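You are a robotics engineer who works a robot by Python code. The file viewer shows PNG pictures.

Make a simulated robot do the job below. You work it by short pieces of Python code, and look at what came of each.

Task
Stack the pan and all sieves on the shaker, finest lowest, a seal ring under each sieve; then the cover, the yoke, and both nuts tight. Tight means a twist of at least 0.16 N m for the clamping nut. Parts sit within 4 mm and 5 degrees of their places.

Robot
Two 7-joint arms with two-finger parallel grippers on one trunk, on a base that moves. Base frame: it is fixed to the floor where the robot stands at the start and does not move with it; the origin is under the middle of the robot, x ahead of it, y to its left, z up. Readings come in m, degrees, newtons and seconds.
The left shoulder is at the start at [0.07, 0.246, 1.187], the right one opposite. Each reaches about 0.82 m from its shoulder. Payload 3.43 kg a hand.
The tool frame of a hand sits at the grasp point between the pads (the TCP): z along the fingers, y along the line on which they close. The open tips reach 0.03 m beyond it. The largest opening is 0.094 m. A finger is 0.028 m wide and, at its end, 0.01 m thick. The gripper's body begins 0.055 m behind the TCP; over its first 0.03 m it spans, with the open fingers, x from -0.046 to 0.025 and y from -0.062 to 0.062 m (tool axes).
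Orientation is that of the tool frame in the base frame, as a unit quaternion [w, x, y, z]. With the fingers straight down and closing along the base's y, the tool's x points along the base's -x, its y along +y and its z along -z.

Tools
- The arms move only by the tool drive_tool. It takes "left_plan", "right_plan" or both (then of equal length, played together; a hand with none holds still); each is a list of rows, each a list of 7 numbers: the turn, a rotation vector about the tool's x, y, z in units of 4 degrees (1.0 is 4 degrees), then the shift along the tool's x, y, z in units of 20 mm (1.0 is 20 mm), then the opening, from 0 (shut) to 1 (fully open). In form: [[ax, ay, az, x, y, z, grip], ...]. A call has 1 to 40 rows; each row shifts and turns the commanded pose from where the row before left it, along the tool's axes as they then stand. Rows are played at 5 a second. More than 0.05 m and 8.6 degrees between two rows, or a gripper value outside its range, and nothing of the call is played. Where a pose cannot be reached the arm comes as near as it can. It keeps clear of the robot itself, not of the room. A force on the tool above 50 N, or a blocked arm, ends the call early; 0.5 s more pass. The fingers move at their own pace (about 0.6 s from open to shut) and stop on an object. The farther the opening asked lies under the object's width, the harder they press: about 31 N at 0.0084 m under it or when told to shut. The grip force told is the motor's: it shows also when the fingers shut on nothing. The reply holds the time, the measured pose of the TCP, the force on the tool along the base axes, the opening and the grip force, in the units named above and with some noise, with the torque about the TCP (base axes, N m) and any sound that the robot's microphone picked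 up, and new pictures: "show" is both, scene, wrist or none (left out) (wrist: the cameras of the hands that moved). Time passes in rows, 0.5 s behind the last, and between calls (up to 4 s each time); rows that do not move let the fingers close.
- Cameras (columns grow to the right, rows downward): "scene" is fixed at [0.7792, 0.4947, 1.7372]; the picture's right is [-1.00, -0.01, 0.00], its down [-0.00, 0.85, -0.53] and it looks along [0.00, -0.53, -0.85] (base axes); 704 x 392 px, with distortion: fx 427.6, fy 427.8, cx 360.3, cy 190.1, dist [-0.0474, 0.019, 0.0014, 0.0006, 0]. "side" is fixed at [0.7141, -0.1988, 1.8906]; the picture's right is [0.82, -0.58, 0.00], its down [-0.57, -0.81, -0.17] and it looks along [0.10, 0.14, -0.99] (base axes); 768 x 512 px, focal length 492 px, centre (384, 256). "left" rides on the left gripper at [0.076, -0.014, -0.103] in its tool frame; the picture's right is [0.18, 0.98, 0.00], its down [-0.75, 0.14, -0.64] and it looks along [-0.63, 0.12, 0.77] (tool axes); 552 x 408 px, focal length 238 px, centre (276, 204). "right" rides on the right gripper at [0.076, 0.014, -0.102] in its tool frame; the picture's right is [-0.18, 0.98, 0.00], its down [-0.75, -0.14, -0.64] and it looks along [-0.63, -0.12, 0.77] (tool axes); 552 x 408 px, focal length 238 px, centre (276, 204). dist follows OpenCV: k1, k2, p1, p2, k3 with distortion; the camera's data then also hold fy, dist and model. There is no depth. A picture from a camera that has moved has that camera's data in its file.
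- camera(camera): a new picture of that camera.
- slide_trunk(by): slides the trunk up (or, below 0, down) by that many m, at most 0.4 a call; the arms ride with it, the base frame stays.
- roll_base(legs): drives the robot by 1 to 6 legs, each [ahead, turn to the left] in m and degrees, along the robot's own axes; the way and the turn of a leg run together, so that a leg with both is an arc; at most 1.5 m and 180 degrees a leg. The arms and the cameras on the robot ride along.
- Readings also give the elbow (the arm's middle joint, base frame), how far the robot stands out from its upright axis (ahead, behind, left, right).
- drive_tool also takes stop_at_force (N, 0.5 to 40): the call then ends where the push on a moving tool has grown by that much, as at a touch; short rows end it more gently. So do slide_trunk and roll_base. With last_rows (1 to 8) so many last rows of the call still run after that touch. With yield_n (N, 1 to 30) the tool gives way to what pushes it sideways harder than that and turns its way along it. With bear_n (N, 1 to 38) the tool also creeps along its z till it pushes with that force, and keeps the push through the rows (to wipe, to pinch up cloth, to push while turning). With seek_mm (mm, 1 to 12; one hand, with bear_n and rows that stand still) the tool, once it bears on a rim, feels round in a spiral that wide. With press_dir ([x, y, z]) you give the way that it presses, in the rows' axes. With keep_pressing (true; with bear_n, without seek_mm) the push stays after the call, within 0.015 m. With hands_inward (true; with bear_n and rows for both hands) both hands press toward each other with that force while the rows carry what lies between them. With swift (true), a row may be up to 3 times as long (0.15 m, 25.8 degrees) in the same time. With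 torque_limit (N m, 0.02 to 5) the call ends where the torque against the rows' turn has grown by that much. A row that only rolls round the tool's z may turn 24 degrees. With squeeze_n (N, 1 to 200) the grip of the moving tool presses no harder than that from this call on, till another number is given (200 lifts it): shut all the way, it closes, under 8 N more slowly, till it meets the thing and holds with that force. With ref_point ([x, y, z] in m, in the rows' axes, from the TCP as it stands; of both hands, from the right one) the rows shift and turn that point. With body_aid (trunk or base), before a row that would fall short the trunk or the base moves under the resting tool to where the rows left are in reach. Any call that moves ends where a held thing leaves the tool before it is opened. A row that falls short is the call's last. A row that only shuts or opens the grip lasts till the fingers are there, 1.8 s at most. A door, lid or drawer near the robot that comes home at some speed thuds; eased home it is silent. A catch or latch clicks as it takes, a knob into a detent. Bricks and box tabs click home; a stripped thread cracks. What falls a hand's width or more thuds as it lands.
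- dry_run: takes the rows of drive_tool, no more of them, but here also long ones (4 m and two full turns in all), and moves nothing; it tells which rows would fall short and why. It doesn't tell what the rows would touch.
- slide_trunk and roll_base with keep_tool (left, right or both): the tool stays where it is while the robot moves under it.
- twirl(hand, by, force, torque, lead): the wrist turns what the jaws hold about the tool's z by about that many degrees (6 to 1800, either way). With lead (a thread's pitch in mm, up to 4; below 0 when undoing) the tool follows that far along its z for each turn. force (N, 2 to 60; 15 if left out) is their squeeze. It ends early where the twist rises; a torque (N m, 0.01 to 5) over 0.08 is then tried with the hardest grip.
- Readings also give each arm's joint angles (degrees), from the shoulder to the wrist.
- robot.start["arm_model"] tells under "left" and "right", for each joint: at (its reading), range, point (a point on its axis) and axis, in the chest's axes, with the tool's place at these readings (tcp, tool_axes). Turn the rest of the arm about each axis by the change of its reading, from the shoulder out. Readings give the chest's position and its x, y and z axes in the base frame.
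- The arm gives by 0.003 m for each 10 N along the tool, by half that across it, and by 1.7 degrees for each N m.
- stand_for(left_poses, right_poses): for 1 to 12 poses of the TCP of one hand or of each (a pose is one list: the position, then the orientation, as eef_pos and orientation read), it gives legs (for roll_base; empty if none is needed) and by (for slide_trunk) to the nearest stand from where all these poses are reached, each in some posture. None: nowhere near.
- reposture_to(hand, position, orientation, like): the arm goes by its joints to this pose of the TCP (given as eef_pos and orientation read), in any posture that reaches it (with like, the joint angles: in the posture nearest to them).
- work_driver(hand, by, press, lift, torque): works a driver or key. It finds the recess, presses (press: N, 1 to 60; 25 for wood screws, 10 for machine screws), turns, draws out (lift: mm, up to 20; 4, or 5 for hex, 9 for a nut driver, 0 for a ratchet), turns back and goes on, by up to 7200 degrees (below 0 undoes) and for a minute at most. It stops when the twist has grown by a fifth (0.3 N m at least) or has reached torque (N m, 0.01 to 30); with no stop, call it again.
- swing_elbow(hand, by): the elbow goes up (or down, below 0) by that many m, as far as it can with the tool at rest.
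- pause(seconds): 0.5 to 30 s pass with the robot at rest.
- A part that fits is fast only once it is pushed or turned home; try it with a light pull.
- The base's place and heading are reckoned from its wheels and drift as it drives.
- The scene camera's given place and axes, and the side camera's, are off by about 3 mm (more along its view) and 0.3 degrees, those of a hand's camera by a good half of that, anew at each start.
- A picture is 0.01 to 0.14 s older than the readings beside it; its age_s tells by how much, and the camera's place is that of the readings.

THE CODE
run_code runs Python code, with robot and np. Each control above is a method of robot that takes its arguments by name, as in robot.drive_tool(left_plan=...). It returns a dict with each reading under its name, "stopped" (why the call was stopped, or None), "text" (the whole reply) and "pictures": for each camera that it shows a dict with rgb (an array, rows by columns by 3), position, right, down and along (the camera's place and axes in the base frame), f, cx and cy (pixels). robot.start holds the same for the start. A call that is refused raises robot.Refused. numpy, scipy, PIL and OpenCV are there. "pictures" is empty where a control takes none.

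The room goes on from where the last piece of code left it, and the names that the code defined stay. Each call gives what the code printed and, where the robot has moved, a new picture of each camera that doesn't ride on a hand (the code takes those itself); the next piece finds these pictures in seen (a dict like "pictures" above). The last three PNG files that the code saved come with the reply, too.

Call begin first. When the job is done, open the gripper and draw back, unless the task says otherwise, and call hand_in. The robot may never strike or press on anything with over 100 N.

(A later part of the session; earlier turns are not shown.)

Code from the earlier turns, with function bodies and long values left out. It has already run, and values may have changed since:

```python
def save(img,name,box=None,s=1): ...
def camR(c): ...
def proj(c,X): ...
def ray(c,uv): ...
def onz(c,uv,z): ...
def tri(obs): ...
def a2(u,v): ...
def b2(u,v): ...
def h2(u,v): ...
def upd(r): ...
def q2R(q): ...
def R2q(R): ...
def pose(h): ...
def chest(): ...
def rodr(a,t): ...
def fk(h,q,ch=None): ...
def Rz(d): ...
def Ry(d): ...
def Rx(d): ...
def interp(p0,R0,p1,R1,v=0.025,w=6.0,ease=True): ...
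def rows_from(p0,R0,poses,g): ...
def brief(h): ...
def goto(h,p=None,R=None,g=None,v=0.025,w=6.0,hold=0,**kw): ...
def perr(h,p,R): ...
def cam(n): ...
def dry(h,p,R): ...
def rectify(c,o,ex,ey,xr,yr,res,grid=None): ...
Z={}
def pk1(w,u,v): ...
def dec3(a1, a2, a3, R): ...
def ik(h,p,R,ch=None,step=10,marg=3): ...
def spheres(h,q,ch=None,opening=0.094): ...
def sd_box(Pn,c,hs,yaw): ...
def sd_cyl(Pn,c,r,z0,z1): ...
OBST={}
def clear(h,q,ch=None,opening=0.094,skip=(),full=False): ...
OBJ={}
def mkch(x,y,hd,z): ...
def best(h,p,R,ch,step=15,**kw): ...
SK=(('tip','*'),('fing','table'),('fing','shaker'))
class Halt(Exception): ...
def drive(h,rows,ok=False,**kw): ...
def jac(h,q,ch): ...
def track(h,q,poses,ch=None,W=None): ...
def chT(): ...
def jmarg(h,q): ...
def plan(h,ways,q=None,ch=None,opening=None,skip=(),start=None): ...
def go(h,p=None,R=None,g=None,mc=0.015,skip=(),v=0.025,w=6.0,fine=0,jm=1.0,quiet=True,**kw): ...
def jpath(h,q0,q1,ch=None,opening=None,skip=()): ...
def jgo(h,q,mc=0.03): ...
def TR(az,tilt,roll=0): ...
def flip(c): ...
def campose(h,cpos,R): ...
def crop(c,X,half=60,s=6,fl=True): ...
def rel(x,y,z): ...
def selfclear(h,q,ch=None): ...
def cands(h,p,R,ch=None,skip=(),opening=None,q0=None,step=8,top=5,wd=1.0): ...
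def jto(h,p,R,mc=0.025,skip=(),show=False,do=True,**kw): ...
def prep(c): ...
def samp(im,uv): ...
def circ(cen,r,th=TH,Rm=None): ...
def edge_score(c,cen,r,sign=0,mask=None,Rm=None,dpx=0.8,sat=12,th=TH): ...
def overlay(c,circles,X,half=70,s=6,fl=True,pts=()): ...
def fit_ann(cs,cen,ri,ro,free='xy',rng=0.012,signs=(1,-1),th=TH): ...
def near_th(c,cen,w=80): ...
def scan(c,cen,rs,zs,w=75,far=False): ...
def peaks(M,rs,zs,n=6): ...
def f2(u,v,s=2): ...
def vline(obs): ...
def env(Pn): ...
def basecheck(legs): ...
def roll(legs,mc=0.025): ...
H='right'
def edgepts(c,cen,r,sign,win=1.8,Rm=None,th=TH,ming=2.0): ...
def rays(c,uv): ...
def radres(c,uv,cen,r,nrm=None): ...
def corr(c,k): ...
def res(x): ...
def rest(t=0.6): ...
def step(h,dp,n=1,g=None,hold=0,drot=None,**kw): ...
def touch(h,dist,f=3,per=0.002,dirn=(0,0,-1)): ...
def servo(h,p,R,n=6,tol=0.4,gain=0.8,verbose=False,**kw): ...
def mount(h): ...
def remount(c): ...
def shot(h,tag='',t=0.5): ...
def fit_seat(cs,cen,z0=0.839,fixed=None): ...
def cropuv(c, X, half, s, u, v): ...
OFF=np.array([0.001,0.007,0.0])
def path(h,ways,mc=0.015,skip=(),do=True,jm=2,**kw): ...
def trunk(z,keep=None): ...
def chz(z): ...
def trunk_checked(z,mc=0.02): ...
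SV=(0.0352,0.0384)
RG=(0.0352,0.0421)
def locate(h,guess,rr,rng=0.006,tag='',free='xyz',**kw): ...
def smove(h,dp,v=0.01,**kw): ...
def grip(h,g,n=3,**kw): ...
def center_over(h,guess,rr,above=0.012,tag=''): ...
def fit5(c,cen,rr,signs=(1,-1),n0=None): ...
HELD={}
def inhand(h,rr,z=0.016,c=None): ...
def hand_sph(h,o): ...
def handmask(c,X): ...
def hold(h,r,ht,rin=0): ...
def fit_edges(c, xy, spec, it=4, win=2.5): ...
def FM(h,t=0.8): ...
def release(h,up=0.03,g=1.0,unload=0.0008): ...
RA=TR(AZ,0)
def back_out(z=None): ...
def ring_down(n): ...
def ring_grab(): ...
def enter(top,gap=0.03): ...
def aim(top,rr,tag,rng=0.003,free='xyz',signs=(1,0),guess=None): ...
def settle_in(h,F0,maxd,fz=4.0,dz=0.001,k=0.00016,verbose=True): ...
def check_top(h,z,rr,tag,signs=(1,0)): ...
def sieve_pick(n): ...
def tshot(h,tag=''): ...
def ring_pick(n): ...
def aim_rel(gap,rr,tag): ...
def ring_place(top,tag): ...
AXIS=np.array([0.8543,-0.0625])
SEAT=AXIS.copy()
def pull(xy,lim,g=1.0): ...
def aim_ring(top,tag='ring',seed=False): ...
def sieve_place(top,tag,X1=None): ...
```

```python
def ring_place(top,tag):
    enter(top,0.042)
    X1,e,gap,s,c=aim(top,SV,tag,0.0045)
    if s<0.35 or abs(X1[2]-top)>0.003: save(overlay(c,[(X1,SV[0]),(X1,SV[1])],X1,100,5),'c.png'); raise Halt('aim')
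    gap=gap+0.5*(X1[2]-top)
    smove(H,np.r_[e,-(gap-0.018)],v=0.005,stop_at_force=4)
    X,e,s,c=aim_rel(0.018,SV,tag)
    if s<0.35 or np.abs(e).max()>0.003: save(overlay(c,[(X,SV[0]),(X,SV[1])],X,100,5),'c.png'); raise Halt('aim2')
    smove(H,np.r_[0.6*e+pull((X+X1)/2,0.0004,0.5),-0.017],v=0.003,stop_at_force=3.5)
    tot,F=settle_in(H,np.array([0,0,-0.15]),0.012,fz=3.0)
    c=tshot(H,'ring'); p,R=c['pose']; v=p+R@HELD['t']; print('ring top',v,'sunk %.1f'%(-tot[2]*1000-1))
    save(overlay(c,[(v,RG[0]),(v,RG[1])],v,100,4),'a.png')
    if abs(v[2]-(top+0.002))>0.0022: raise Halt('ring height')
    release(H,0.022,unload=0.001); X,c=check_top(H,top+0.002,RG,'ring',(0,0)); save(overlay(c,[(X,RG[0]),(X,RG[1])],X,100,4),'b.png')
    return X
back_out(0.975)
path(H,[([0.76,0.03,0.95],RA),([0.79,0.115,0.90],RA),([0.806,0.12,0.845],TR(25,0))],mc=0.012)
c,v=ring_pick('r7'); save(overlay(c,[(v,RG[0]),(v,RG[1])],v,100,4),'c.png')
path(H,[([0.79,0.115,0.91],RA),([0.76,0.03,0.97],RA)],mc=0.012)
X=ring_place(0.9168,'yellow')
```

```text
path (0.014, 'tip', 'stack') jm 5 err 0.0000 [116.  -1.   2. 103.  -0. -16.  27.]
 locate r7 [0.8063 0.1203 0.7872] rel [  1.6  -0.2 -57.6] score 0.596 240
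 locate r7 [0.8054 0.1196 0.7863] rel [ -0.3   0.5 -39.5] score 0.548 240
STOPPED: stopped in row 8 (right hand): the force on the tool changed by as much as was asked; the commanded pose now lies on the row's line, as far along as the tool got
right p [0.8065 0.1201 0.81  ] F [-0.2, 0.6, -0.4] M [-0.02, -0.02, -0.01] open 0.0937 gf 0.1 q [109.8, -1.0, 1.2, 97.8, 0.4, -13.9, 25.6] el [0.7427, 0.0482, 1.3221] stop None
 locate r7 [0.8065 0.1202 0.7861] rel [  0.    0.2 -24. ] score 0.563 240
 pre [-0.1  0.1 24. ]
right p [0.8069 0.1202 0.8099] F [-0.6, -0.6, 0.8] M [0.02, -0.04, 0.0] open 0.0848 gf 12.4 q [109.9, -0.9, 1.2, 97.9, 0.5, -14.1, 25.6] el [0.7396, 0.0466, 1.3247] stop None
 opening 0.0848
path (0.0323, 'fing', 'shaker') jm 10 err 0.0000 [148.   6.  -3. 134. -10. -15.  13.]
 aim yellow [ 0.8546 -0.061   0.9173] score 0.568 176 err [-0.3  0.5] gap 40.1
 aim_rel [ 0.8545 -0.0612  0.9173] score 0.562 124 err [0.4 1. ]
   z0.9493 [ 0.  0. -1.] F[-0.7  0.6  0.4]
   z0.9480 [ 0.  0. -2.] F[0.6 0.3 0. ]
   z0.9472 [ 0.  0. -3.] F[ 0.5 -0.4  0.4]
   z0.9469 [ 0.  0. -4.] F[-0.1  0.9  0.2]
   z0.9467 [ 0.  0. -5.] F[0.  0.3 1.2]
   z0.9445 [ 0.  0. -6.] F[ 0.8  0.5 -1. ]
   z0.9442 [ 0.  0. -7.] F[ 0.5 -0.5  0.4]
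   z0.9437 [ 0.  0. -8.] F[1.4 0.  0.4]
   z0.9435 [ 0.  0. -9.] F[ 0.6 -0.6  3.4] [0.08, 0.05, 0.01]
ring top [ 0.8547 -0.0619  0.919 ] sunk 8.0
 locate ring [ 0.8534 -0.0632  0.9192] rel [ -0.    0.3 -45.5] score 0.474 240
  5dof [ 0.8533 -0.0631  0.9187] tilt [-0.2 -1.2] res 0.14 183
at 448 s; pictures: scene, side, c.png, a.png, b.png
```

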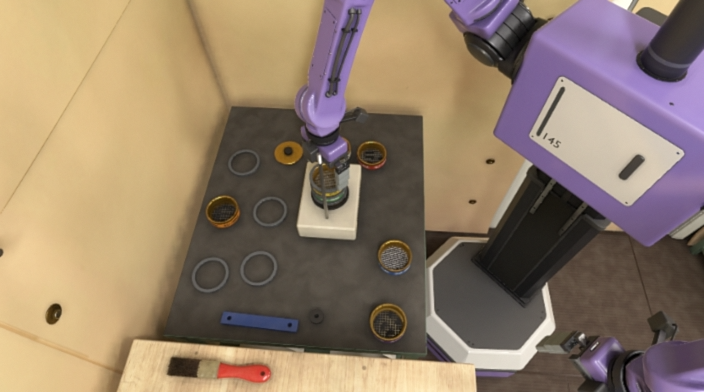

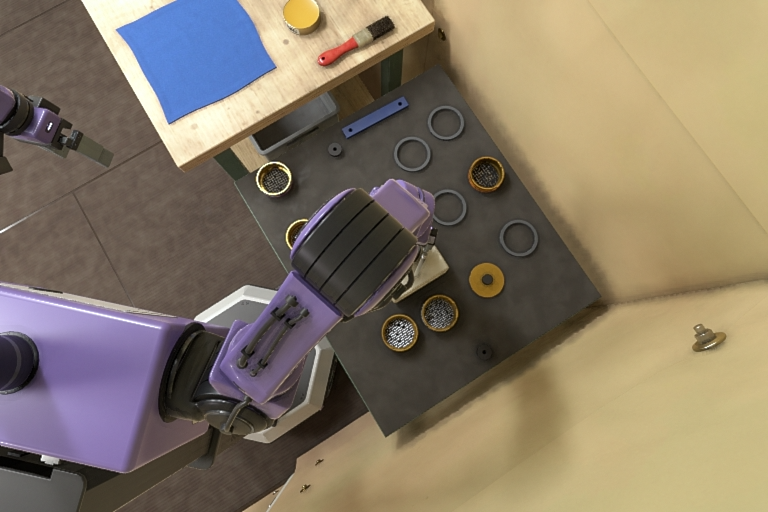

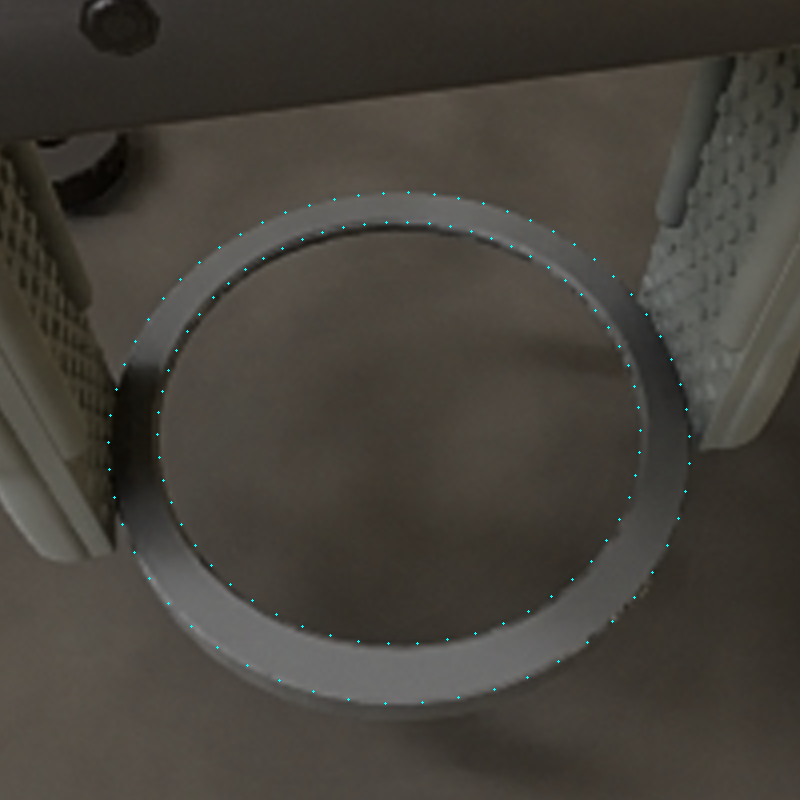

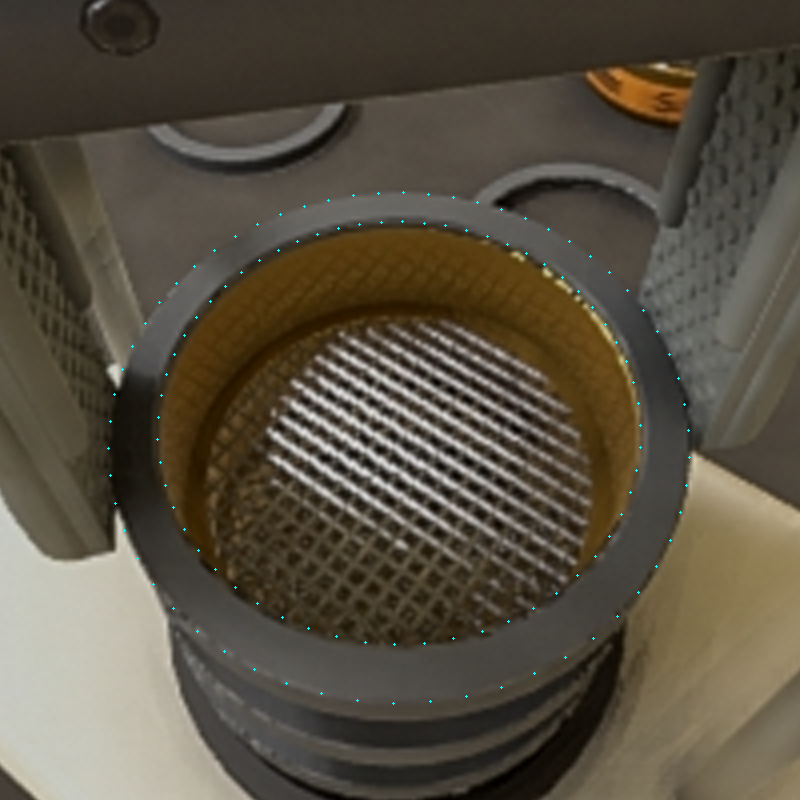

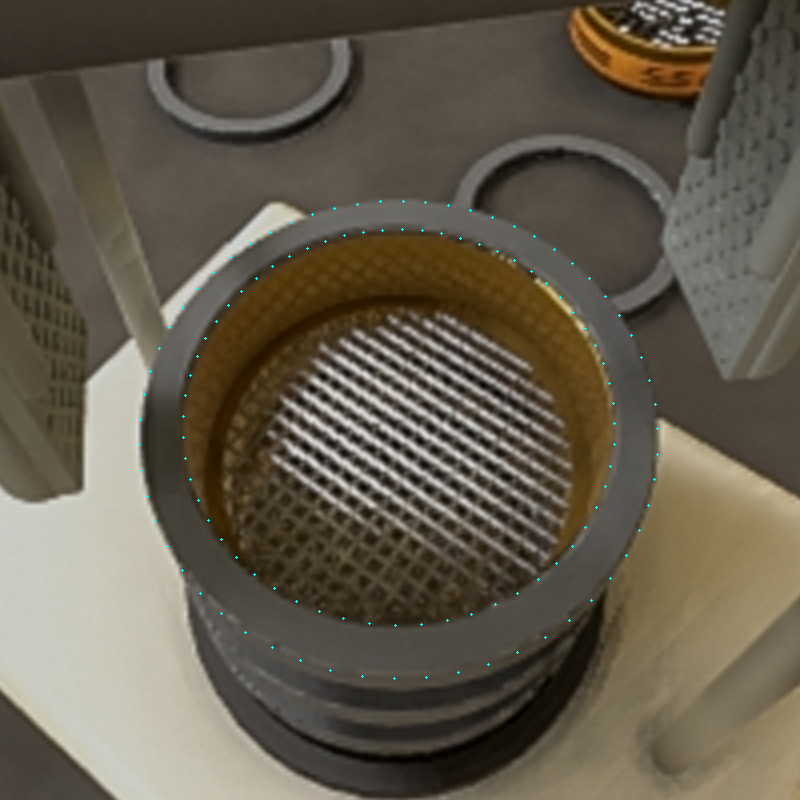

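```python
back_out(0.98)
path(H,[([0.76,0.02,0.96],RA),([0.715,0.08,0.90],RA),([0.6985,0.0876,0.865],RA)],mc=0.012)
c,v=sieve_pick('blue')
path(H,[([0.715,0.08,0.92],RA),([0.76,0.02,1.0],RA)],mc=0.012)
X=sieve_place(0.919,'blue'); brief(H)
```

```text
path (0.0191, 'tip', 'stack') jm 5 err 0.0000 [125. -10.   7. 124.  -3.   0.  17.]
 locate blue [0.6986 0.0873 0.8115] rel [  2.1  -0.6 -53.8] score 0.57 240
 locate blue [0.6981 0.0879 0.811 ] rel [  1.1   0.4 -43.6] score 0.576 240
 locate blue [0.6984 0.088  0.8105] rel [  0.   -0.8 -41.4] score 0.559 240
 locate blue [0.6981 0.0872 0.8108] rel [ -0.1   0.  -42.3] score 0.549 240
 locate blue [0.697  0.0879 0.8102] rel [ -0.    0.1 -16.1] score 0.552 240
right p [0.6972 0.0879 0.8262] F [-0.4, 0.4, -0.4] M [0.01, 0.0, -0.03] open 0.0766 gf 18.1 q [116.7, -11.6, 5.6, 119.1, -3.4, 3.5, 15.7] el [0.6883, 0.0776, 1.3535] stop None
 inhand tool [ 0.   0.5 16. ] score 0.463 | 5dof [-0.1  0.5 16.2] tilt [ 0.2 -0.4] res 0.19 198 open 0.0766
 pre [ 0.   0.1 16.1]
path (0.0462, 'body', 'rodL') jm 7 err 0.0000 [155.   6.  -5. 137.  -6. -20.  10.]
 aim [ 0.8538 -0.0618] res 0.13 29 err [-0.4  0.8] gap 41.5
 aim [ 0.854 -0.062] res 0.13 27 err [ 0.4 -0.2] gap 27.9
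 bias [ 0.4001 -0.5744]
   z0.9662 [ 0.  0. -1.] F[-0.4 -0.1  0. ]
   z0.9654 [ 0.  0. -2.] F[0.5 0.1 0.7]
   z0.9653 [ 0.  0. -3.] F[ 0.1  0.8 -0.5]
   z0.9632 [ 0.  0. -4.] F[-0.3 -0.4  1. ]
   z0.9618 [ 0.  0. -5.] F[-0.2  0.8  0.3]
   z0.9622 [ 0.  0. -6.] F[0.  0.4 1.6]
   z0.9611 [ 0.  0. -7.] F[-0.1  1.1  0.4]
   z0.9582 [ 0.  0. -8.] F[-0.7 -1.1 -1.8]
   z0.9578 [ 0.  0. -9.] F[0.  0.3 2.2]
   z0.9584 [ 0.   0.  -9.4] F[0.3 1.3 2.2]
   z0.9584 [ 0.   0.  -9.8] F[0.3 1.2 3.5] [0.07, -0.03, -0.02]
sieve top [ 0.8546 -0.0631  0.9423]
 locate blue [ 0.8541 -0.0628  0.9431] rel [ -1.1  -0.2 -43.5] score 0.59 240
  5dof [ 0.8542 -0.0628  0.9427] tilt [ 0.5 -0.8] res 0.14 214
right p [ 0.8552 -0.0626  0.9866] F [-0.3, 0.1, -0.8] M [-0.01, -0.02, 0.04] open 0.0939 gf 0.1 q [153.5, 22.5, -22.0, 125.9, -16.4, -25.9, -1.1] el [0.7229, -0.1421, 1.474] stop None
at 491 s; pictures: scene, side, c.png, a.png, b.png
```

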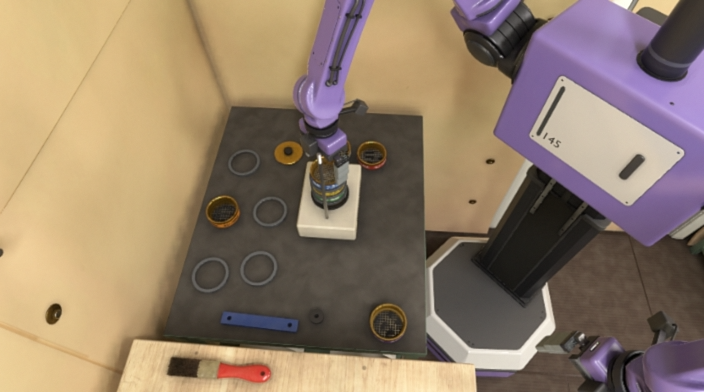

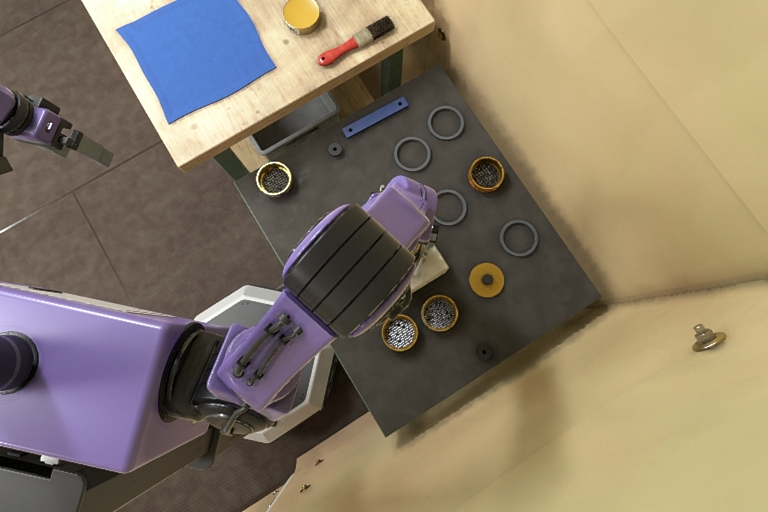

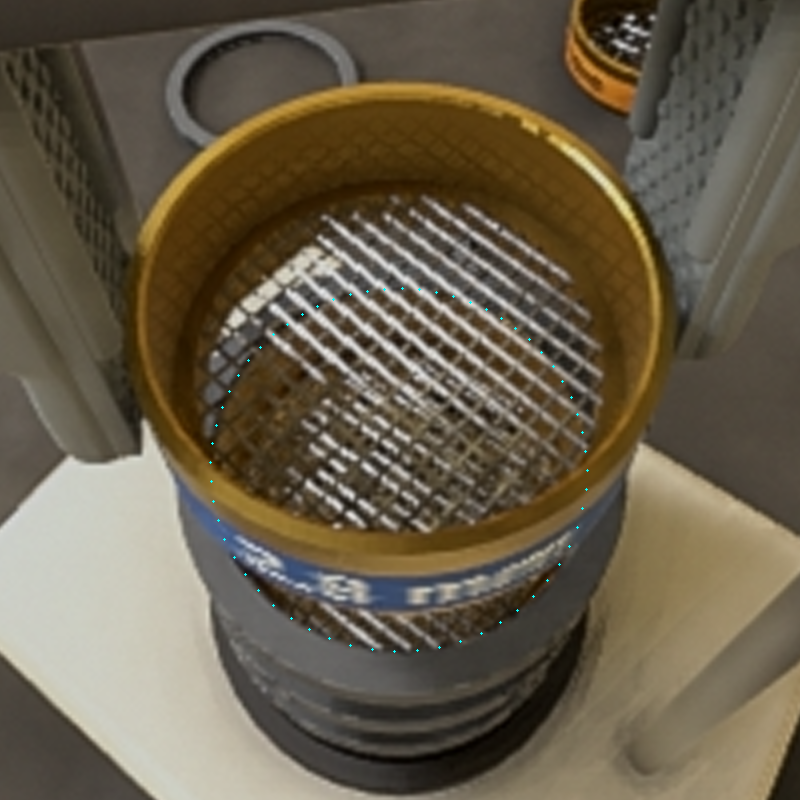

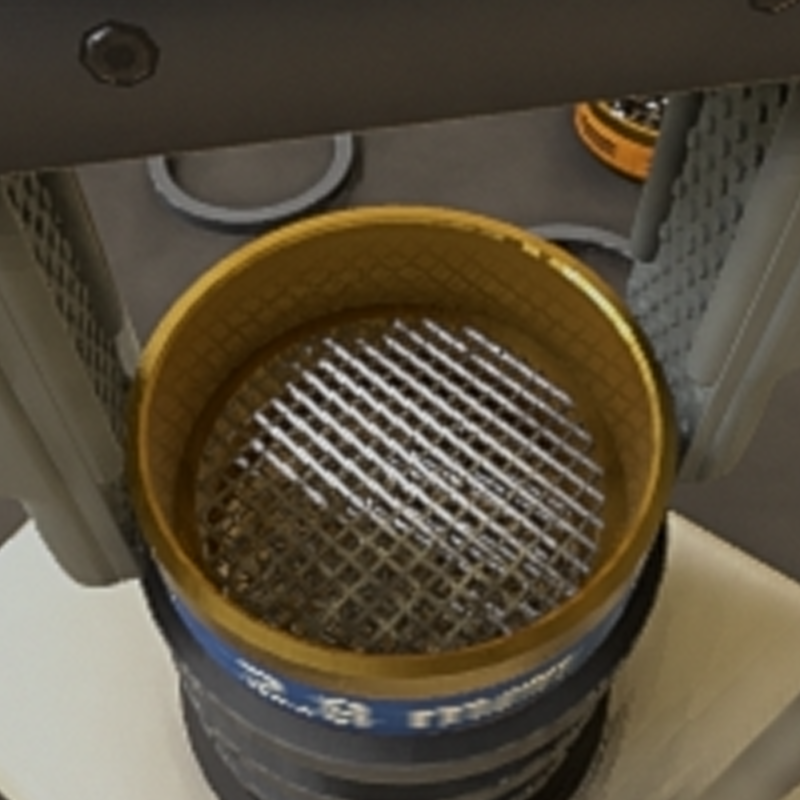

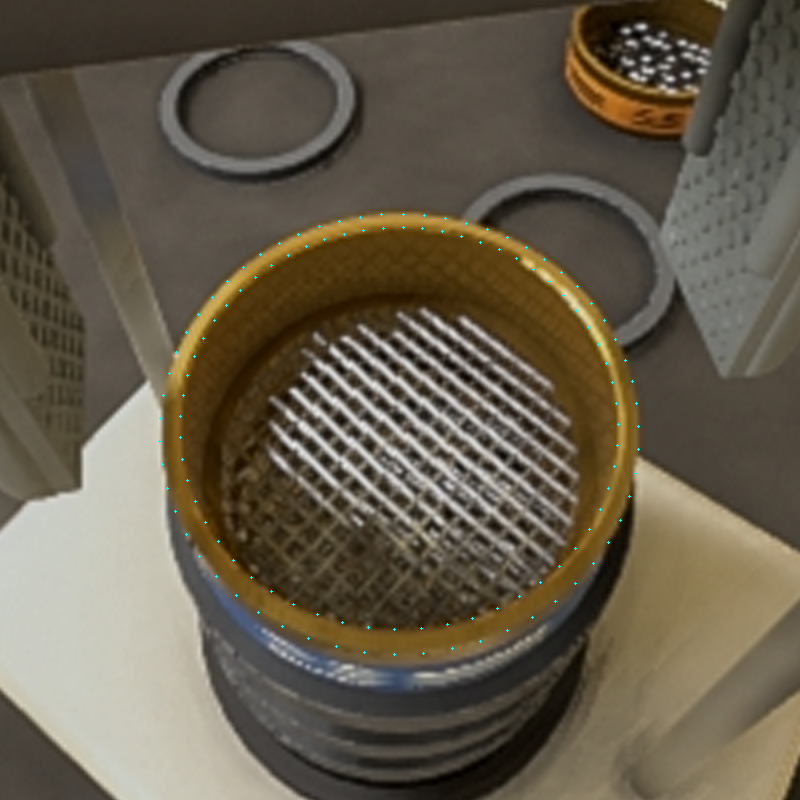

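```python
def show(h,name,p,R,ch,skip=SK,top=1,opening=0.094):
    cs=cands(h,np.array(p,float),R,ch,skip=skip,top=top,wd=0,opening=opening,step=10)
    sh=ch[0]+ch[1]@Z[h]['pt'][1]
    print('  %-8s dh %.2f'%(name,np.linalg.norm((np.array(p)-sh)[:2])),[(np.round(c[1]).astype(int).tolist(),c[2],c[4]) for c in cs])
RO={k:OBJ[k][:2]-OFF[:2] for k in OBJ}
for st in [(0.317,-0.0124,42.6),(0.317,-0.0124,60),(0.32,0.12,55),(0.32,0.2,50)]:
    print(st)
    for n,p in [('hi',np.r_[SEAT,1.155]),('entry',[0.785,-0.063,1.08]),('rodL',[0.86,0.004,1.13]),('rodR',[0.851,-0.132,1.13])]: show(H,n,p,RA,mkch(*st,1.255),opening=0.05)
    for n in ['r2','r3','r6','r5','orange','cover','nutB','white','red','purple']:
        for zc in (1.255,1.18,1.1):
            ch=mkch(*st,zc); p=np.r_[RO[n],0.81 if n[0]=='r' and n!='red' else 0.822]
            if ik(H,p,TR(10,0),ch,30) and np.linalg.norm(p+[0,0,0.19]-ch[0]-ch[1]@Z[H]['pt'][1])<0.615: show(H,n+'@%.2f'%zc,p,TR(0,0),ch,skip=SK+(('fing',n),)); break
        else: print('  ',n,'-')
```

```text
(0.317, -0.0124, 42.6)
  hi       dh 0.33 [([161, -19, -40, 125, 50, -65, -36], (0.0588, 'fing', 'rodL'), 4)]
  entry    dh 0.26 [([165, -15, -28, 142, 45, -43, -41], (0.0491, 'fing', 'rodR'), 2)]
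  rodL     dh 0.36 [([163, -8, -23, 120, 34, -56, -17], (0.0328, 'fing', 'rodL'), 7)]
  rodR     dh 0.32 [([161, -11, -47, 129, 44, -57, -48], (0.0331, 'fing', 'rodR'), 9)]
  r2@1.18  dh 0.57 [([58, 70, 101, 47, -61, -82, 41], (0.0574, 'wrist', 'wallF'), 46)]
  r3@1.25  dh 0.49 [([101, 33, -1, 69, -1, -36, 27], (0.0156, 'cam', 'stack'), 56)]
  r6@1.25  dh 0.55 [([74, -7, -63, 41, 98, -70, 27], (0.01, 'fore', 'rodL'), 16)]
   r5 -
  orange@1.10 dh 0.60 [([104, 26, -20, 41, 36, -75, 27], (0.0067, 'upper', 'rodR'), 49)]
  cover@1.25 dh 0.45 [([119, 58, -14, 81, -16, -30, 13], (0.0602, 'body', 'shaker'), 51)]
  nutB@1.25 dh 0.40 [([-16, 15, -119, 95, -116, -122, 28], (0.0087, 'fing', 'wallR'), 28)]
  white@1.25 dh 0.32 [([137, 58, -34, 111, -71, -10, 55], (0.0281, 'fing', 'rodR'), 33)]
  red@1.25 dh 0.23 [([130, 52, -34, 128, -6, 16, -19], (0.0356, 'body', 'shaker'), 16)]
  purple@1.25 dh 0.43 [([101, 4, 31, 88, -57, -39, 118], (0.0307, 'fing', 'bench'), 27)]
(0.317, -0.0124, 60)
  hi       dh 0.29 [([82, -13, -112, 134, 137, -143, -46], (0.0588, 'fing', 'rodL'), 10)]
  entry    dh 0.22 []
  rodL     dh 0.31 [([42, 134, 133, 132, -38, -87, 50], (0.0327, 'fing', 'rodL'), 12)]
  rodR     dh 0.29 [([77, 0, -107, 135, 144, -144, -57], (0.0331, 'fing', 'rodR'), 9)]
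  r2@1.25  dh 0.55 [([75, 77, 27, 41, -2, -54, 8], (0.0299, 'fore', 'rodR'), 70)]
  r3@1.25  dh 0.45 [([117, 59, -16, 81, -13, -28, 25], (0.0156, 'cam', 'stack'), 53)]
  r6@1.25  dh 0.49 [([86, 9, -45, 67, 89, -57, 3], (0.0513, 'fing', 'r3'), 32)]
  r5@1.10  dh 0.60 [([80, 19, -86, 38, 125, -98, 32], (0.0272, 'upper', 'rodL'), 39)]
  orange@1.25 dh 0.56 [([83, 56, 8, 37, 12, -58, 21], (0.0435, 'wrist', 'wallF'), 79)]
  cover@1.25 dh 0.44 [([22, 105, 87, 83, -35, -32, 17], (0.0602, 'body', 'shaker'), 42)]
  nutB@1.25 dh 0.42 [([-39, 12, -104, 90, -104, -109, 23], (0.0087, 'fing', 'wallR'), 27)]
  white@1.25 dh 0.32 [([15, 114, 81, 111, 105, 9, -143], (0.0281, 'fing', 'rodR'), 29)]
  red@1.25 dh 0.23 [([21, 116, 69, 127, 6, 15, -53], (0.0355, 'body', 'shaker'), 17)]
  purple@1.25 dh 0.35 [([112, 2, 5, 106, -38, -11, 102], (0.0307, 'fing', 'bench'), 25)]
(0.32, 0.12, 55)
  hi       dh 0.31 [([79, 6, -110, 130, 147, -150, -60], (0.0588, 'fing', 'rodL'), 14)]
  entry    dh 0.24 []
  rodL     dh 0.30 [([80, -10, -107, 133, 139, -138, -56], (0.0328, 'fing', 'rodL'), 11)]
  rodR     dh 0.33 [([85, 17, -102, 126, 133, -131, -82], (0.0331, 'fing', 'rodR'), 18)]
  r2@1.18  dh 0.59 [([91, 71, -22, 35, 44, -68, -12], (0.009, 'fore', 'rodR'), 76)]
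  r3@1.25  dh 0.46 [([134, 74, -25, 78, -29, -33, 23], (0.0156, 'cam', 'stack'), 36)]
  r6@1.25  dh 0.46 [([82, 8, -53, 76, 107, -63, -15], (0.0513, 'fing', 'r3'), 31)]
  r5@1.18  dh 0.58 [([96, 42, -13, 42, 28, -63, 23], (0.0454, 'wrist', 'wallF'), 65)]
  orange@1.18 dh 0.57 [([113, 77, 14, 50, -28, -66, 28], (0.0281, 'fore', 'rodL'), 57)]
  cover@1.25 dh 0.50 [([108, 123, 43, 67, -69, -67, 21], (0.0304, 'fore', 'rodR'), 24)]
  nutB@1.25 dh 0.50 [([-38, 25, -97, 66, -106, -104, 4], (0.0087, 'fing', 'wallR'), 28)]
  white@1.25 dh 0.39 [([42, 117, 57, 97, -36, -20, -5], (0.028, 'fing', 'rodR'), 30)]
  red@1.25 dh 0.31 [([24, 116, 58, 113, 83, -6, -129], (0.0355, 'body', 'shaker'), 31)]
  purple@1.25 dh 0.26 [([114, 7, 1, 123, 22, 11, 22], (0.0306, 'fing', 'bench'), 21)]
(0.32, 0.2, 50)
  hi       dh 0.34 [([86, 12, -107, 123, 135, -137, -75], (0.0588, 'fing', 'rodL'), 21)]
  entry    dh 0.28 [([71, 8, -95, 138, 151, -140, -82], (0.049, 'fing', 'rodR'), 6)]
  rodL     dh 0.32 [([76, -1, -108, 129, -149, 146, 4], (0.0329, 'fing', 'rodL'), 15)]
  rodR     dh 0.37 [([92, 23, -101, 117, 125, -121, -90], (0.0331, 'fing', 'rodR'), 27)]
   r2 -
  r3@1.25  dh 0.48 [([78, 29, -52, 72, 109, -66, -37], (0.0157, 'cam', 'stack'), 52)]
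  r6@1.25  dh 0.47 [([80, 10, -55, 75, 109, -65, -21], (0.0513, 'fing', 'r3'), 33)]
  r5@1.18  dh 0.58 [([96, 43, -13, 40, 29, -64, 17], (0.0454, 'wrist', 'wallF'), 66)]
  orange@1.18 dh 0.58 [([71, 40, -70, 39, 119, -88, -6], (0.0233, 'fore', 'rodL'), 45)]
  cover@1.25 dh 0.54 [([67, 60, -38, 51, 96, -68, -44], (-0.0009, 'fore', 'rodR'), 68)]
  nutB@1.25 dh 0.55 [([-37, 41, -100, 42, -107, -96, -10], (0.0087, 'fing', 'wallR'), 29)]
  white@1.25 dh 0.44 [([61, 119, 48, 85, -42, -33, -5], (0.028, 'fing', 'rodR'), 28)]
  red@1.25 dh 0.36 [([28, 115, 55, 102, 28, -12, -76], (0.0355, 'body', 'shaker'), 32)]
  purple@1.25 dh 0.22 [([112, -6, -8, 128, -39, 22, 79], (0.0307, 'fing', 'bench'), 16)]
at 491 s; pictures: none, as the robot has not moved
```

```python
OBST['stack']=(SEAT+OFF[:2],0.0425,0.84,0.945)
def search_approach(via,ways,zcs,skip=(),top=4,q0=None):
    out=[]
    for zc in zcs:
        ch=chz(zc)
        for q in ik(H,np.array(via[0],float),via[1],ch,10,marg=8):
            if q[0]<60 or abs(q[4])>110: continue
            if clear(H,q,(ch[0]+OFF,ch[1]))[0]<0.02: continue
            pl=plan(H,ways,q=q,ch=ch,skip=skip)
            if pl['err']<0.001 and pl['jm']>3: out.append((pl['cl'][0],zc,q,pl))
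    out.sort(key=lambda x:-x[0])
    for o in out[:top]: print(o[1],np.round(o[2]),o[3]['cl'],round(o[3]['jm']),np.round(o[3]['q']))
    return out
R2=TR(-5,0); OBST.pop('r2',None)
out=search_approach(([1.0,-0.28,0.87],R2),[([1.09,-0.21,0.86],R2),([1.101,-0.197,0.845],R2),([1.101,-0.197,0.809],R2)],[1.14,1.17,1.2,1.22],skip=(('tip','table'),('fing','table')),top=12)
```

```text
1.17 [159.  57. -40.  87. -21. -48.  23.] (0.0325, 'fore', 'rodR') 13 [104.  56.   8.  49.  -8. -61.  26.]
1.2 [157.  63. -37.  84. -28. -47.  26.] (0.031, 'fore', 'rodR') 16 [ 94.  56.  18.  43. -10. -61.  26.]
1.14 [160.  52. -43.  88. -14. -50.  19.] (0.0295, 'fore', 'rodR') 12 [113.  54.  -2.  53.  -4. -62.  26.]
1.22 [155.  66. -34.  82. -32. -47.  28.] (0.027, 'fore', 'rodR') 18 [ 86.  55.  24.  38.  -9. -62.  25.]
1.2 [148.  57. -37.  84. -14. -43.  17.] (0.026, 'fore', 'rodR') 24 [ 95.  52.   8.  43.   0. -60.  22.]
1.17 [151.  51. -41.  87.  -7. -45.  13.] (0.0253, 'fore', 'rodR') 21 [104.  51.  -1.  49.   4. -60.  21.]
1.22 [146.  60. -33.  82. -19. -43.  19.] (0.0232, 'fore', 'rodR') 27 [ 88.  52.  15.  38.  -0. -61.  22.]
1.14 [152.  46. -44.  88.   0. -47.  10.] (0.0201, 'fore', 'rodR') 20 [112.  49. -10.  53.   8. -61.  20.]
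1.2 [141.  51. -38.  84.   1. -41.   6.] (0.0197, 'fore', 'rodR') 31 [ 95.  48.  -2.  43.  13. -59.  17.]
1.22 [139.  55. -34.  82.  -4. -40.   8.] (0.0183, 'fore', 'rodR') 34 [ 88.  49.   5.  38.  11. -60.  18.]
1.17 [144.  46. -42.  87.   8. -44.   3.] (0.0171, 'fore', 'rodR') 28 [104.  46. -11.  49.  17. -59.  15.]
1.2 [134.  46. -40.  84.  18. -41.  -5.] (0.0123, 'fore', 'rodR') 38 [ 95.  44. -12.  43.  27. -60.  12.]
at 491 s; pictures: none, as the robot has not moved
```

```python
qv=out[1][2]
back_out(0.995)
path(H,[([0.77,-0.10,0.985],TR(25,0)),([0.765,-0.17,0.95],TR(5,0)),([0.79,-0.255,0.92],TR(-5,0)),([1.0,-0.28,0.92],R2)],mc=0.012,jm=1)
trunk_checked(1.2); brief(H)
jgo(H,qv,mc=0.02); brief(H)
path(H,[([1.09,-0.21,0.86],R2),([1.101,-0.197,0.845],R2)],mc=0.02,v=0.015)
c,v=ring_pick('r2'); save(overlay(c,[(v,RG[0]),(v,RG[1])],v,100,4),'c.png')
```

```text
path (0.0218, 'tip', 'stack') jm 0 err 0.0020 [148.  57. -36.  84. -15. -43.  17.]
Traceback (most recent call last):
  File "code65", line 4, in <module>
    path(H,[([0.77,-0.10,0.985],TR(25,0)),([0.765,-0.17,0.95],TR(5,0)),([0.79,-0.255,0.92],TR(-5,0)),([1.0,-0.28,0.92],R2)],mc=0.012,jm=1)
    ~~~~^^^^^^^^^^^^^^^^^^^^^^^^^^^^^^^^^^^^^^^^^^^^^^^^^^^^^^^^^^^^^^^^^^^^^^^^^^^^^^^^^^^^^^^^^^^^^^^^^^^^^^^^^^^^^^^^^^^^^^^^^^^^^^^^^^
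  File "code35", line 6, in path
    if pl['cl'][0]<mc or pl['err']>0.003 or pl['jm']<jm: raise Halt('path refused')
                                                         ^^^^^^^^^^^^^^^^^^^^^^^^^^
Halt: path refused
at 494 s; pictures: scene, side
```

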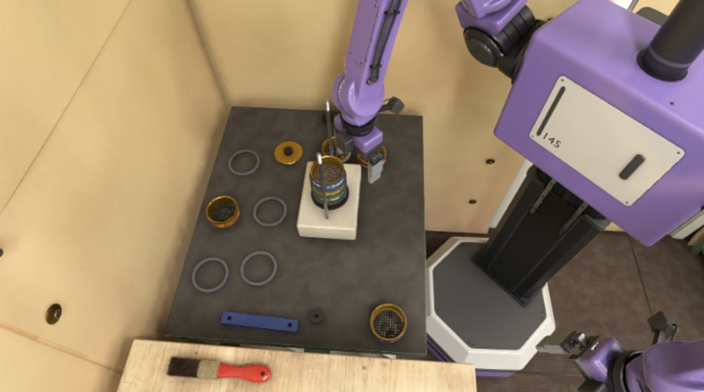

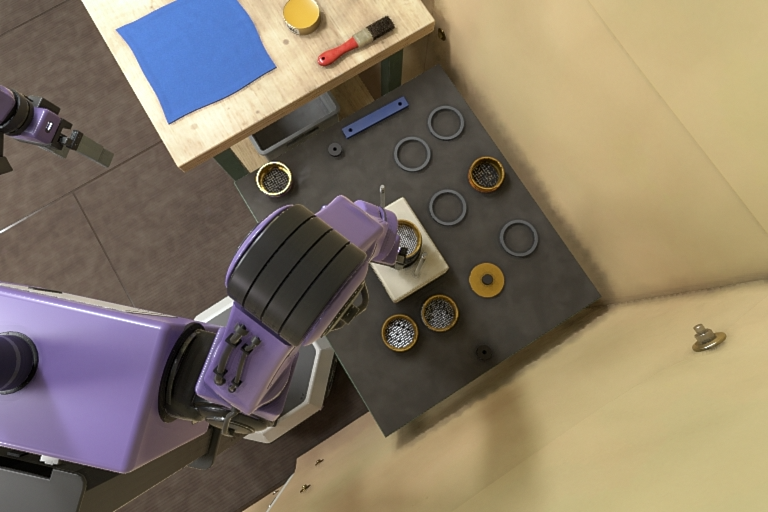

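```python
path(H,[([0.779,-0.075,0.975],TR(10,0)),([0.77,-0.13,0.935],TR(0,0)),([0.775,-0.19,0.92],TR(-5,0)),([0.80,-0.255,0.92],TR(-5,0)),([1.0,-0.28,0.92],R2)],mc=0.012,jm=1)
trunk_checked(1.2); brief(H)
jgo(H,qv,mc=0.02); brief(H)
path(H,[([1.09,-0.21,0.86],R2),([1.101,-0.197,0.845],R2)],mc=0.02,v=0.015)
c,v=ring_pick('r2'); save(overlay(c,[(v,RG[0]),(v,RG[1])],v,100,4),'c.png')
```

```text
path (0.0189, 'tip', 'stack') jm 3 err 0.0000 [145.  55. -37.  84.  -8. -42.  12.]
trunk (0.0371, 'tip', 'cover')
right p [ 0.9984 -0.2801  0.8696] F [-0.6, 0.2, -0.5] M [0.0, -0.01, -0.01] open 0.0939 gf 0.1 q [146.1, 54.8, -37.1, 84.9, -9.4, -42.0, 13.0] el [0.7777, -0.2581, 1.3133] stop None
right p [ 1.0006 -0.2784  0.8712] F [0.2, -1.0, 0.3] M [-0.03, 0.02, 0.01] open 0.0939 gf 0.1 q [154.5, 60.6, -36.8, 84.4, -23.4, -46.3, 23.4] el [0.7677, -0.2856, 1.3018] stop None
path (0.035, 'tip', 'table') jm 18 err 0.0000 [106.  57.   9.  50. -11. -62.  28.]
 locate r2 [ 1.0981 -0.1969  0.7858] rel [ -3.2   1.1 -56.3] score 0.551 240
 locate r2 [ 1.0984 -0.1968  0.7857] rel [ -0.2   0.3 -41.7] score 0.516 240
STOPPED: stopped in row 7 (right hand): the force on the tool changed by as much as was asked; the commanded pose now lies on the row's line, as far along as the tool got
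right p [ 1.0967 -0.1967  0.8096] F [-0.7, -0.6, 1.4] M [0.0, 0.0, -0.02] open 0.0938 gf 0.1 q [96.7, 54.6, 11.3, 45.4, -5.9, -59.4, 24.0] el [0.8212, -0.1991, 1.1905] stop None
 locate r2 [ 1.0967 -0.1976  0.7856] rel [ -0.   -1.1 -24. ] score 0.495 240
 pre [-0.1 -1.1 24. ]
right p [ 1.0989 -0.1956  0.8103] F [0.4, -0.6, 0.4] M [0.03, -0.02, 0.01] open 0.0835 gf 11.8 q [96.5, 54.6, 11.4, 45.1, -5.7, -59.7, 23.9] el [0.819, -0.1987, 1.1904] stop None
 opening 0.0835
at 521 s; pictures: scene, side, c.png
```

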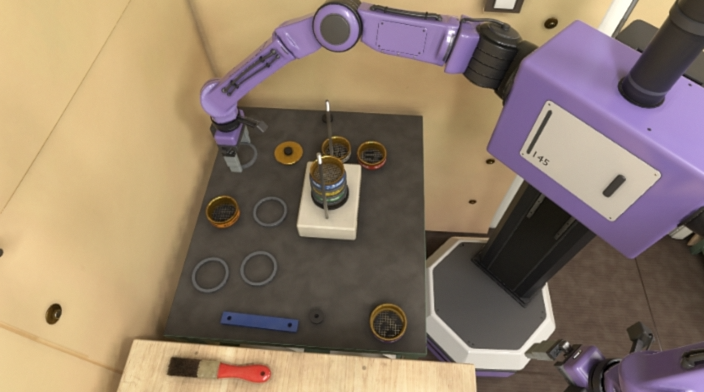

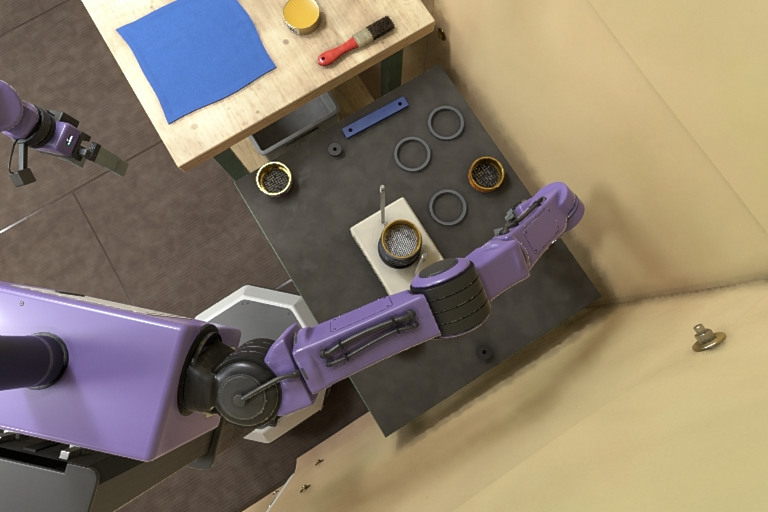

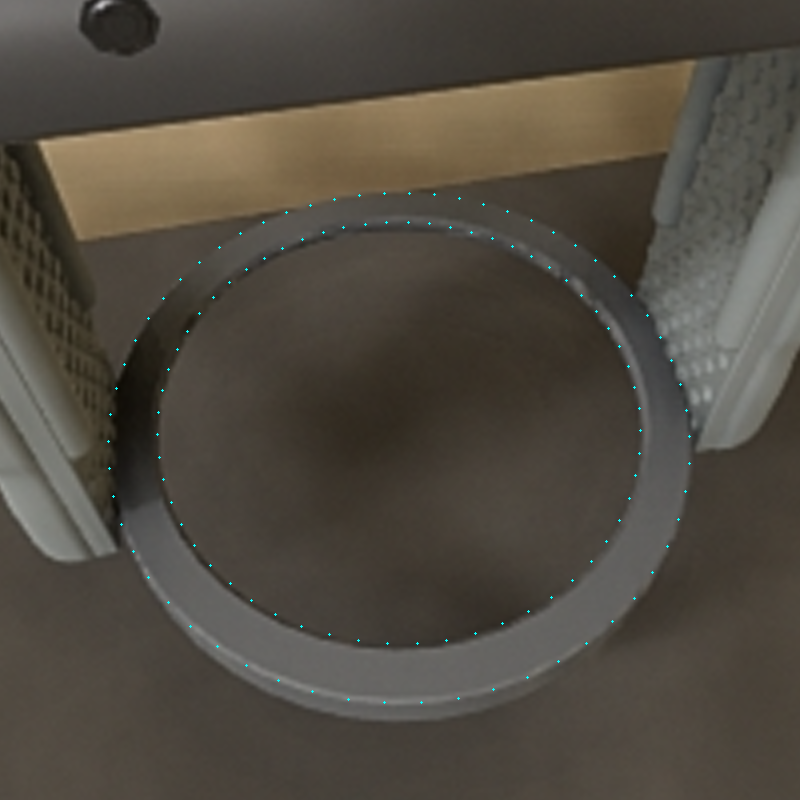

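```python
def enter(top,gap=0.03):
    z=top+gap+HELD['t'][2]+HELD['ht']; zl=top+0.014+HELD['t'][2]+HELD['ht']; tp=np.r_[SEAT,0]-RA@HELD['t']; tp[2]=z
    path(H,[([SEAT[0]-0.069,SEAT[1],zl],RA),([SEAT[0]-0.04,SEAT[1],zl+0.006],RA),(tp,RA)],mc=0.006,v=0.012,jm=0.2)
path(H,[([1.08,-0.22,0.865],R2),([1.0,-0.28,0.87],R2)],mc=0.015,v=0.015)
trunk_checked(1.255)
path(H,[([0.80,-0.255,0.92],TR(-5,0)),([0.775,-0.19,0.925],TR(-5,0)),([0.772,-0.13,0.945],TR(0,0)),([0.779,-0.075,0.985],TR(10,0))],mc=0.012,jm=0.5); brief(H)
X=ring_place(0.9428,'blue'); brief(H)
```

```text
path (0.0327, 'held', 'cover') jm 16 err 0.0000 [154.  61. -37.  84. -23. -46.  23.]
trunk (0.0362, 'held', 'cover')
path (-0.0008, 'held', 'stack') jm 2 err 0.0000 [157.  16. -23. 141. -21. -14.  33.]
Traceback (most recent call last):
  File "code67", line 7, in <module>
    path(H,[([0.80,-0.255,0.92],TR(-5,0)),([0.775,-0.19,0.925],TR(-5,0)),([0.772,-0.13,0.945],TR(0,0)),([0.779,-0.075,0.985],TR(10,0))],mc=0.012,jm=0.5); brief(H)
    ~~~~^^^^^^^^^^^^^^^^^^^^^^^^^^^^^^^^^^^^^^^^^^^^^^^^^^^^^^^^^^^^^^^^^^^^^^^^^^^^^^^^^^^^^^^^^^^^^^^^^^^^^^^^^^^^^^^^^^^^^^^^^^^^^^^^^^^^^^^^^^^^^^^^
  File "code35", line 6, in path
    if pl['cl'][0]<mc or pl['err']>0.003 or pl['jm']<jm: raise Halt('path refused')
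                                                         ^^^^^^^^^^^^^^^^^^^^^^^^^^
Halt: path refused
at 525 s; pictures: scene, side
```

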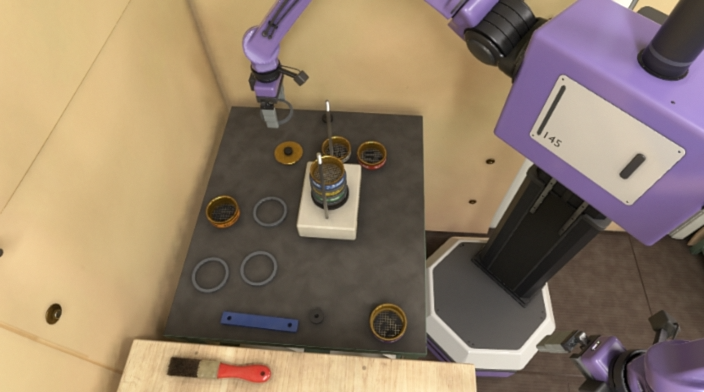

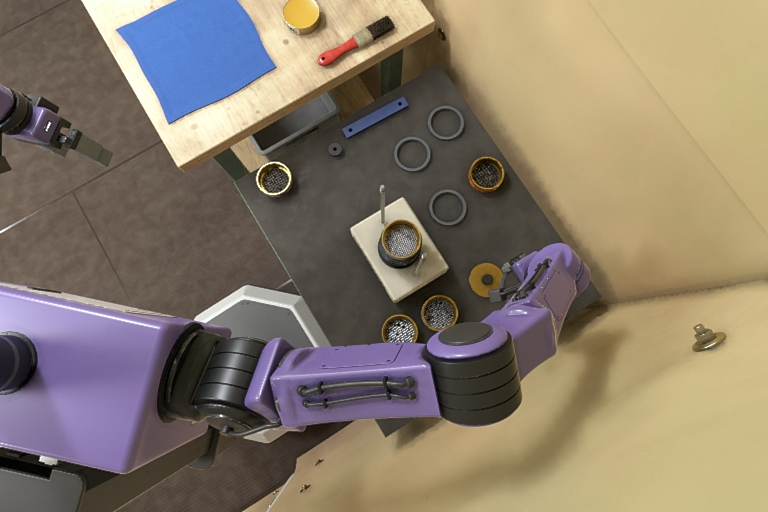

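```python
W=[([0.80,-0.255,0.925],TR(-5,0)),([0.783,-0.19,0.95],TR(-5,0)),([0.783,-0.135,0.98],TR(0,0)),([0.783,-0.09,0.992],TR(10,0))]
pl=path(H,W,do=False)
if pl['cl'][0]>0.012 and pl['jm']>0.5:
    path(H,W,mc=0.012,jm=0.5); brief(H)
    X=ring_place(0.9428,'blue'); brief(H)
```

```text
path (0.0109, 'held', 'stack') jm 2 err 0.0000 [160.  18. -27. 142. -23. -16.  32.]
at 525 s; pictures: none, as the robot has not moved
```

```python
W=[([0.80,-0.255,0.925],TR(-5,0)),([0.783,-0.19,0.955],TR(-5,0)),([0.783,-0.135,0.986],TR(0,0)),([0.783,-0.09,0.996],TR(10,0))]
path(H,W,mc=0.012,jm=0.5,v=0.018); brief(H)
X=ring_place(0.9428,'blue'); brief(H)
```

```text
path (0.0121, 'box', 'rodR') jm 1 err 0.0000 [161.  18. -27. 142. -22. -17.  32.]
right p [ 0.7842 -0.0909  0.9956] F [-0.5, -0.5, -0.4] M [0.01, 0.01, 0.03] open 0.0835 gf 11.8 q [159.9, 16.0, -27.3, 141.8, -12.2, -15.7, 21.1] el [0.6879, -0.1354, 1.5033] stop None
path (0.0118, 'held', 'stack') jm 2 err 0.0000 [160.  24. -22. 127. -21. -32.   6.]
 aim blue [ 0.8552 -0.0628  0.9432] score 0.63 152 err [1.7 0.1] gap 40.2
 aim_rel [ 0.8538 -0.0635  0.9435] score 0.582 140 err [-0.6 -0.4]
   z0.9738 [ 0.  0. -1.] F[ 0.1 -0.4  0.2]
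   z0.9735 [ 0.  0. -2.] F[0.1 0.  1. ]
   z0.9732 [ 0.  0. -3.] F[ 1.5 -0.9  2.6]
   z0.9718 [ 0.   0.  -3.4] F[ 0.3 -0.2  2.2]
   z0.9719 [ 0.   0.  -3.8] F[ 0.  -0.2 -0.4]
   z0.9717 [ 0.   0.  -4.8] F[ 0.  -0.5  0.6]
   z0.9702 [ 0.   0.  -5.8] F[-0.8  0.4 -0.5]
   z0.9700 [ 0.   0.  -6.8] F[-0.7  0.5  0.6]
   z0.9686 [ 0.   0.  -7.8] F[ 0.5 -0.3  0.2]
   z0.9684 [ 0.   0.  -8.8] F[ 0.  -0.5  2.2]
   z0.9684 [ 0.   0.  -9.2] F[ 0.9 -0.5  2.8]
   z0.9683 [ 0.   0.  -9.6] F[0.7 0.  5.4] [0.02, 0.02, -0.06]
ring top [ 0.8535 -0.062   0.9438] sunk 8.6
 locate ring [ 0.8539 -0.0629  0.9448] rel [ -0.9   0.1 -44.6] score 0.436 240
  5dof [ 0.8539 -0.0629  0.9443] tilt [ 0.5 -1.2] res 0.18 192
right p [ 0.8548 -0.063   0.9894] F [0.3, -0.3, -0.1] M [-0.02, -0.03, -0.02] open 0.0937 gf 0.1 q [154.6, 25.4, -21.1, 125.9, -23.9, -27.5, 6.3] el [0.7251, -0.1542, 1.4716] stop None
at 555 s; pictures: scene, side, a.png, b.png
```

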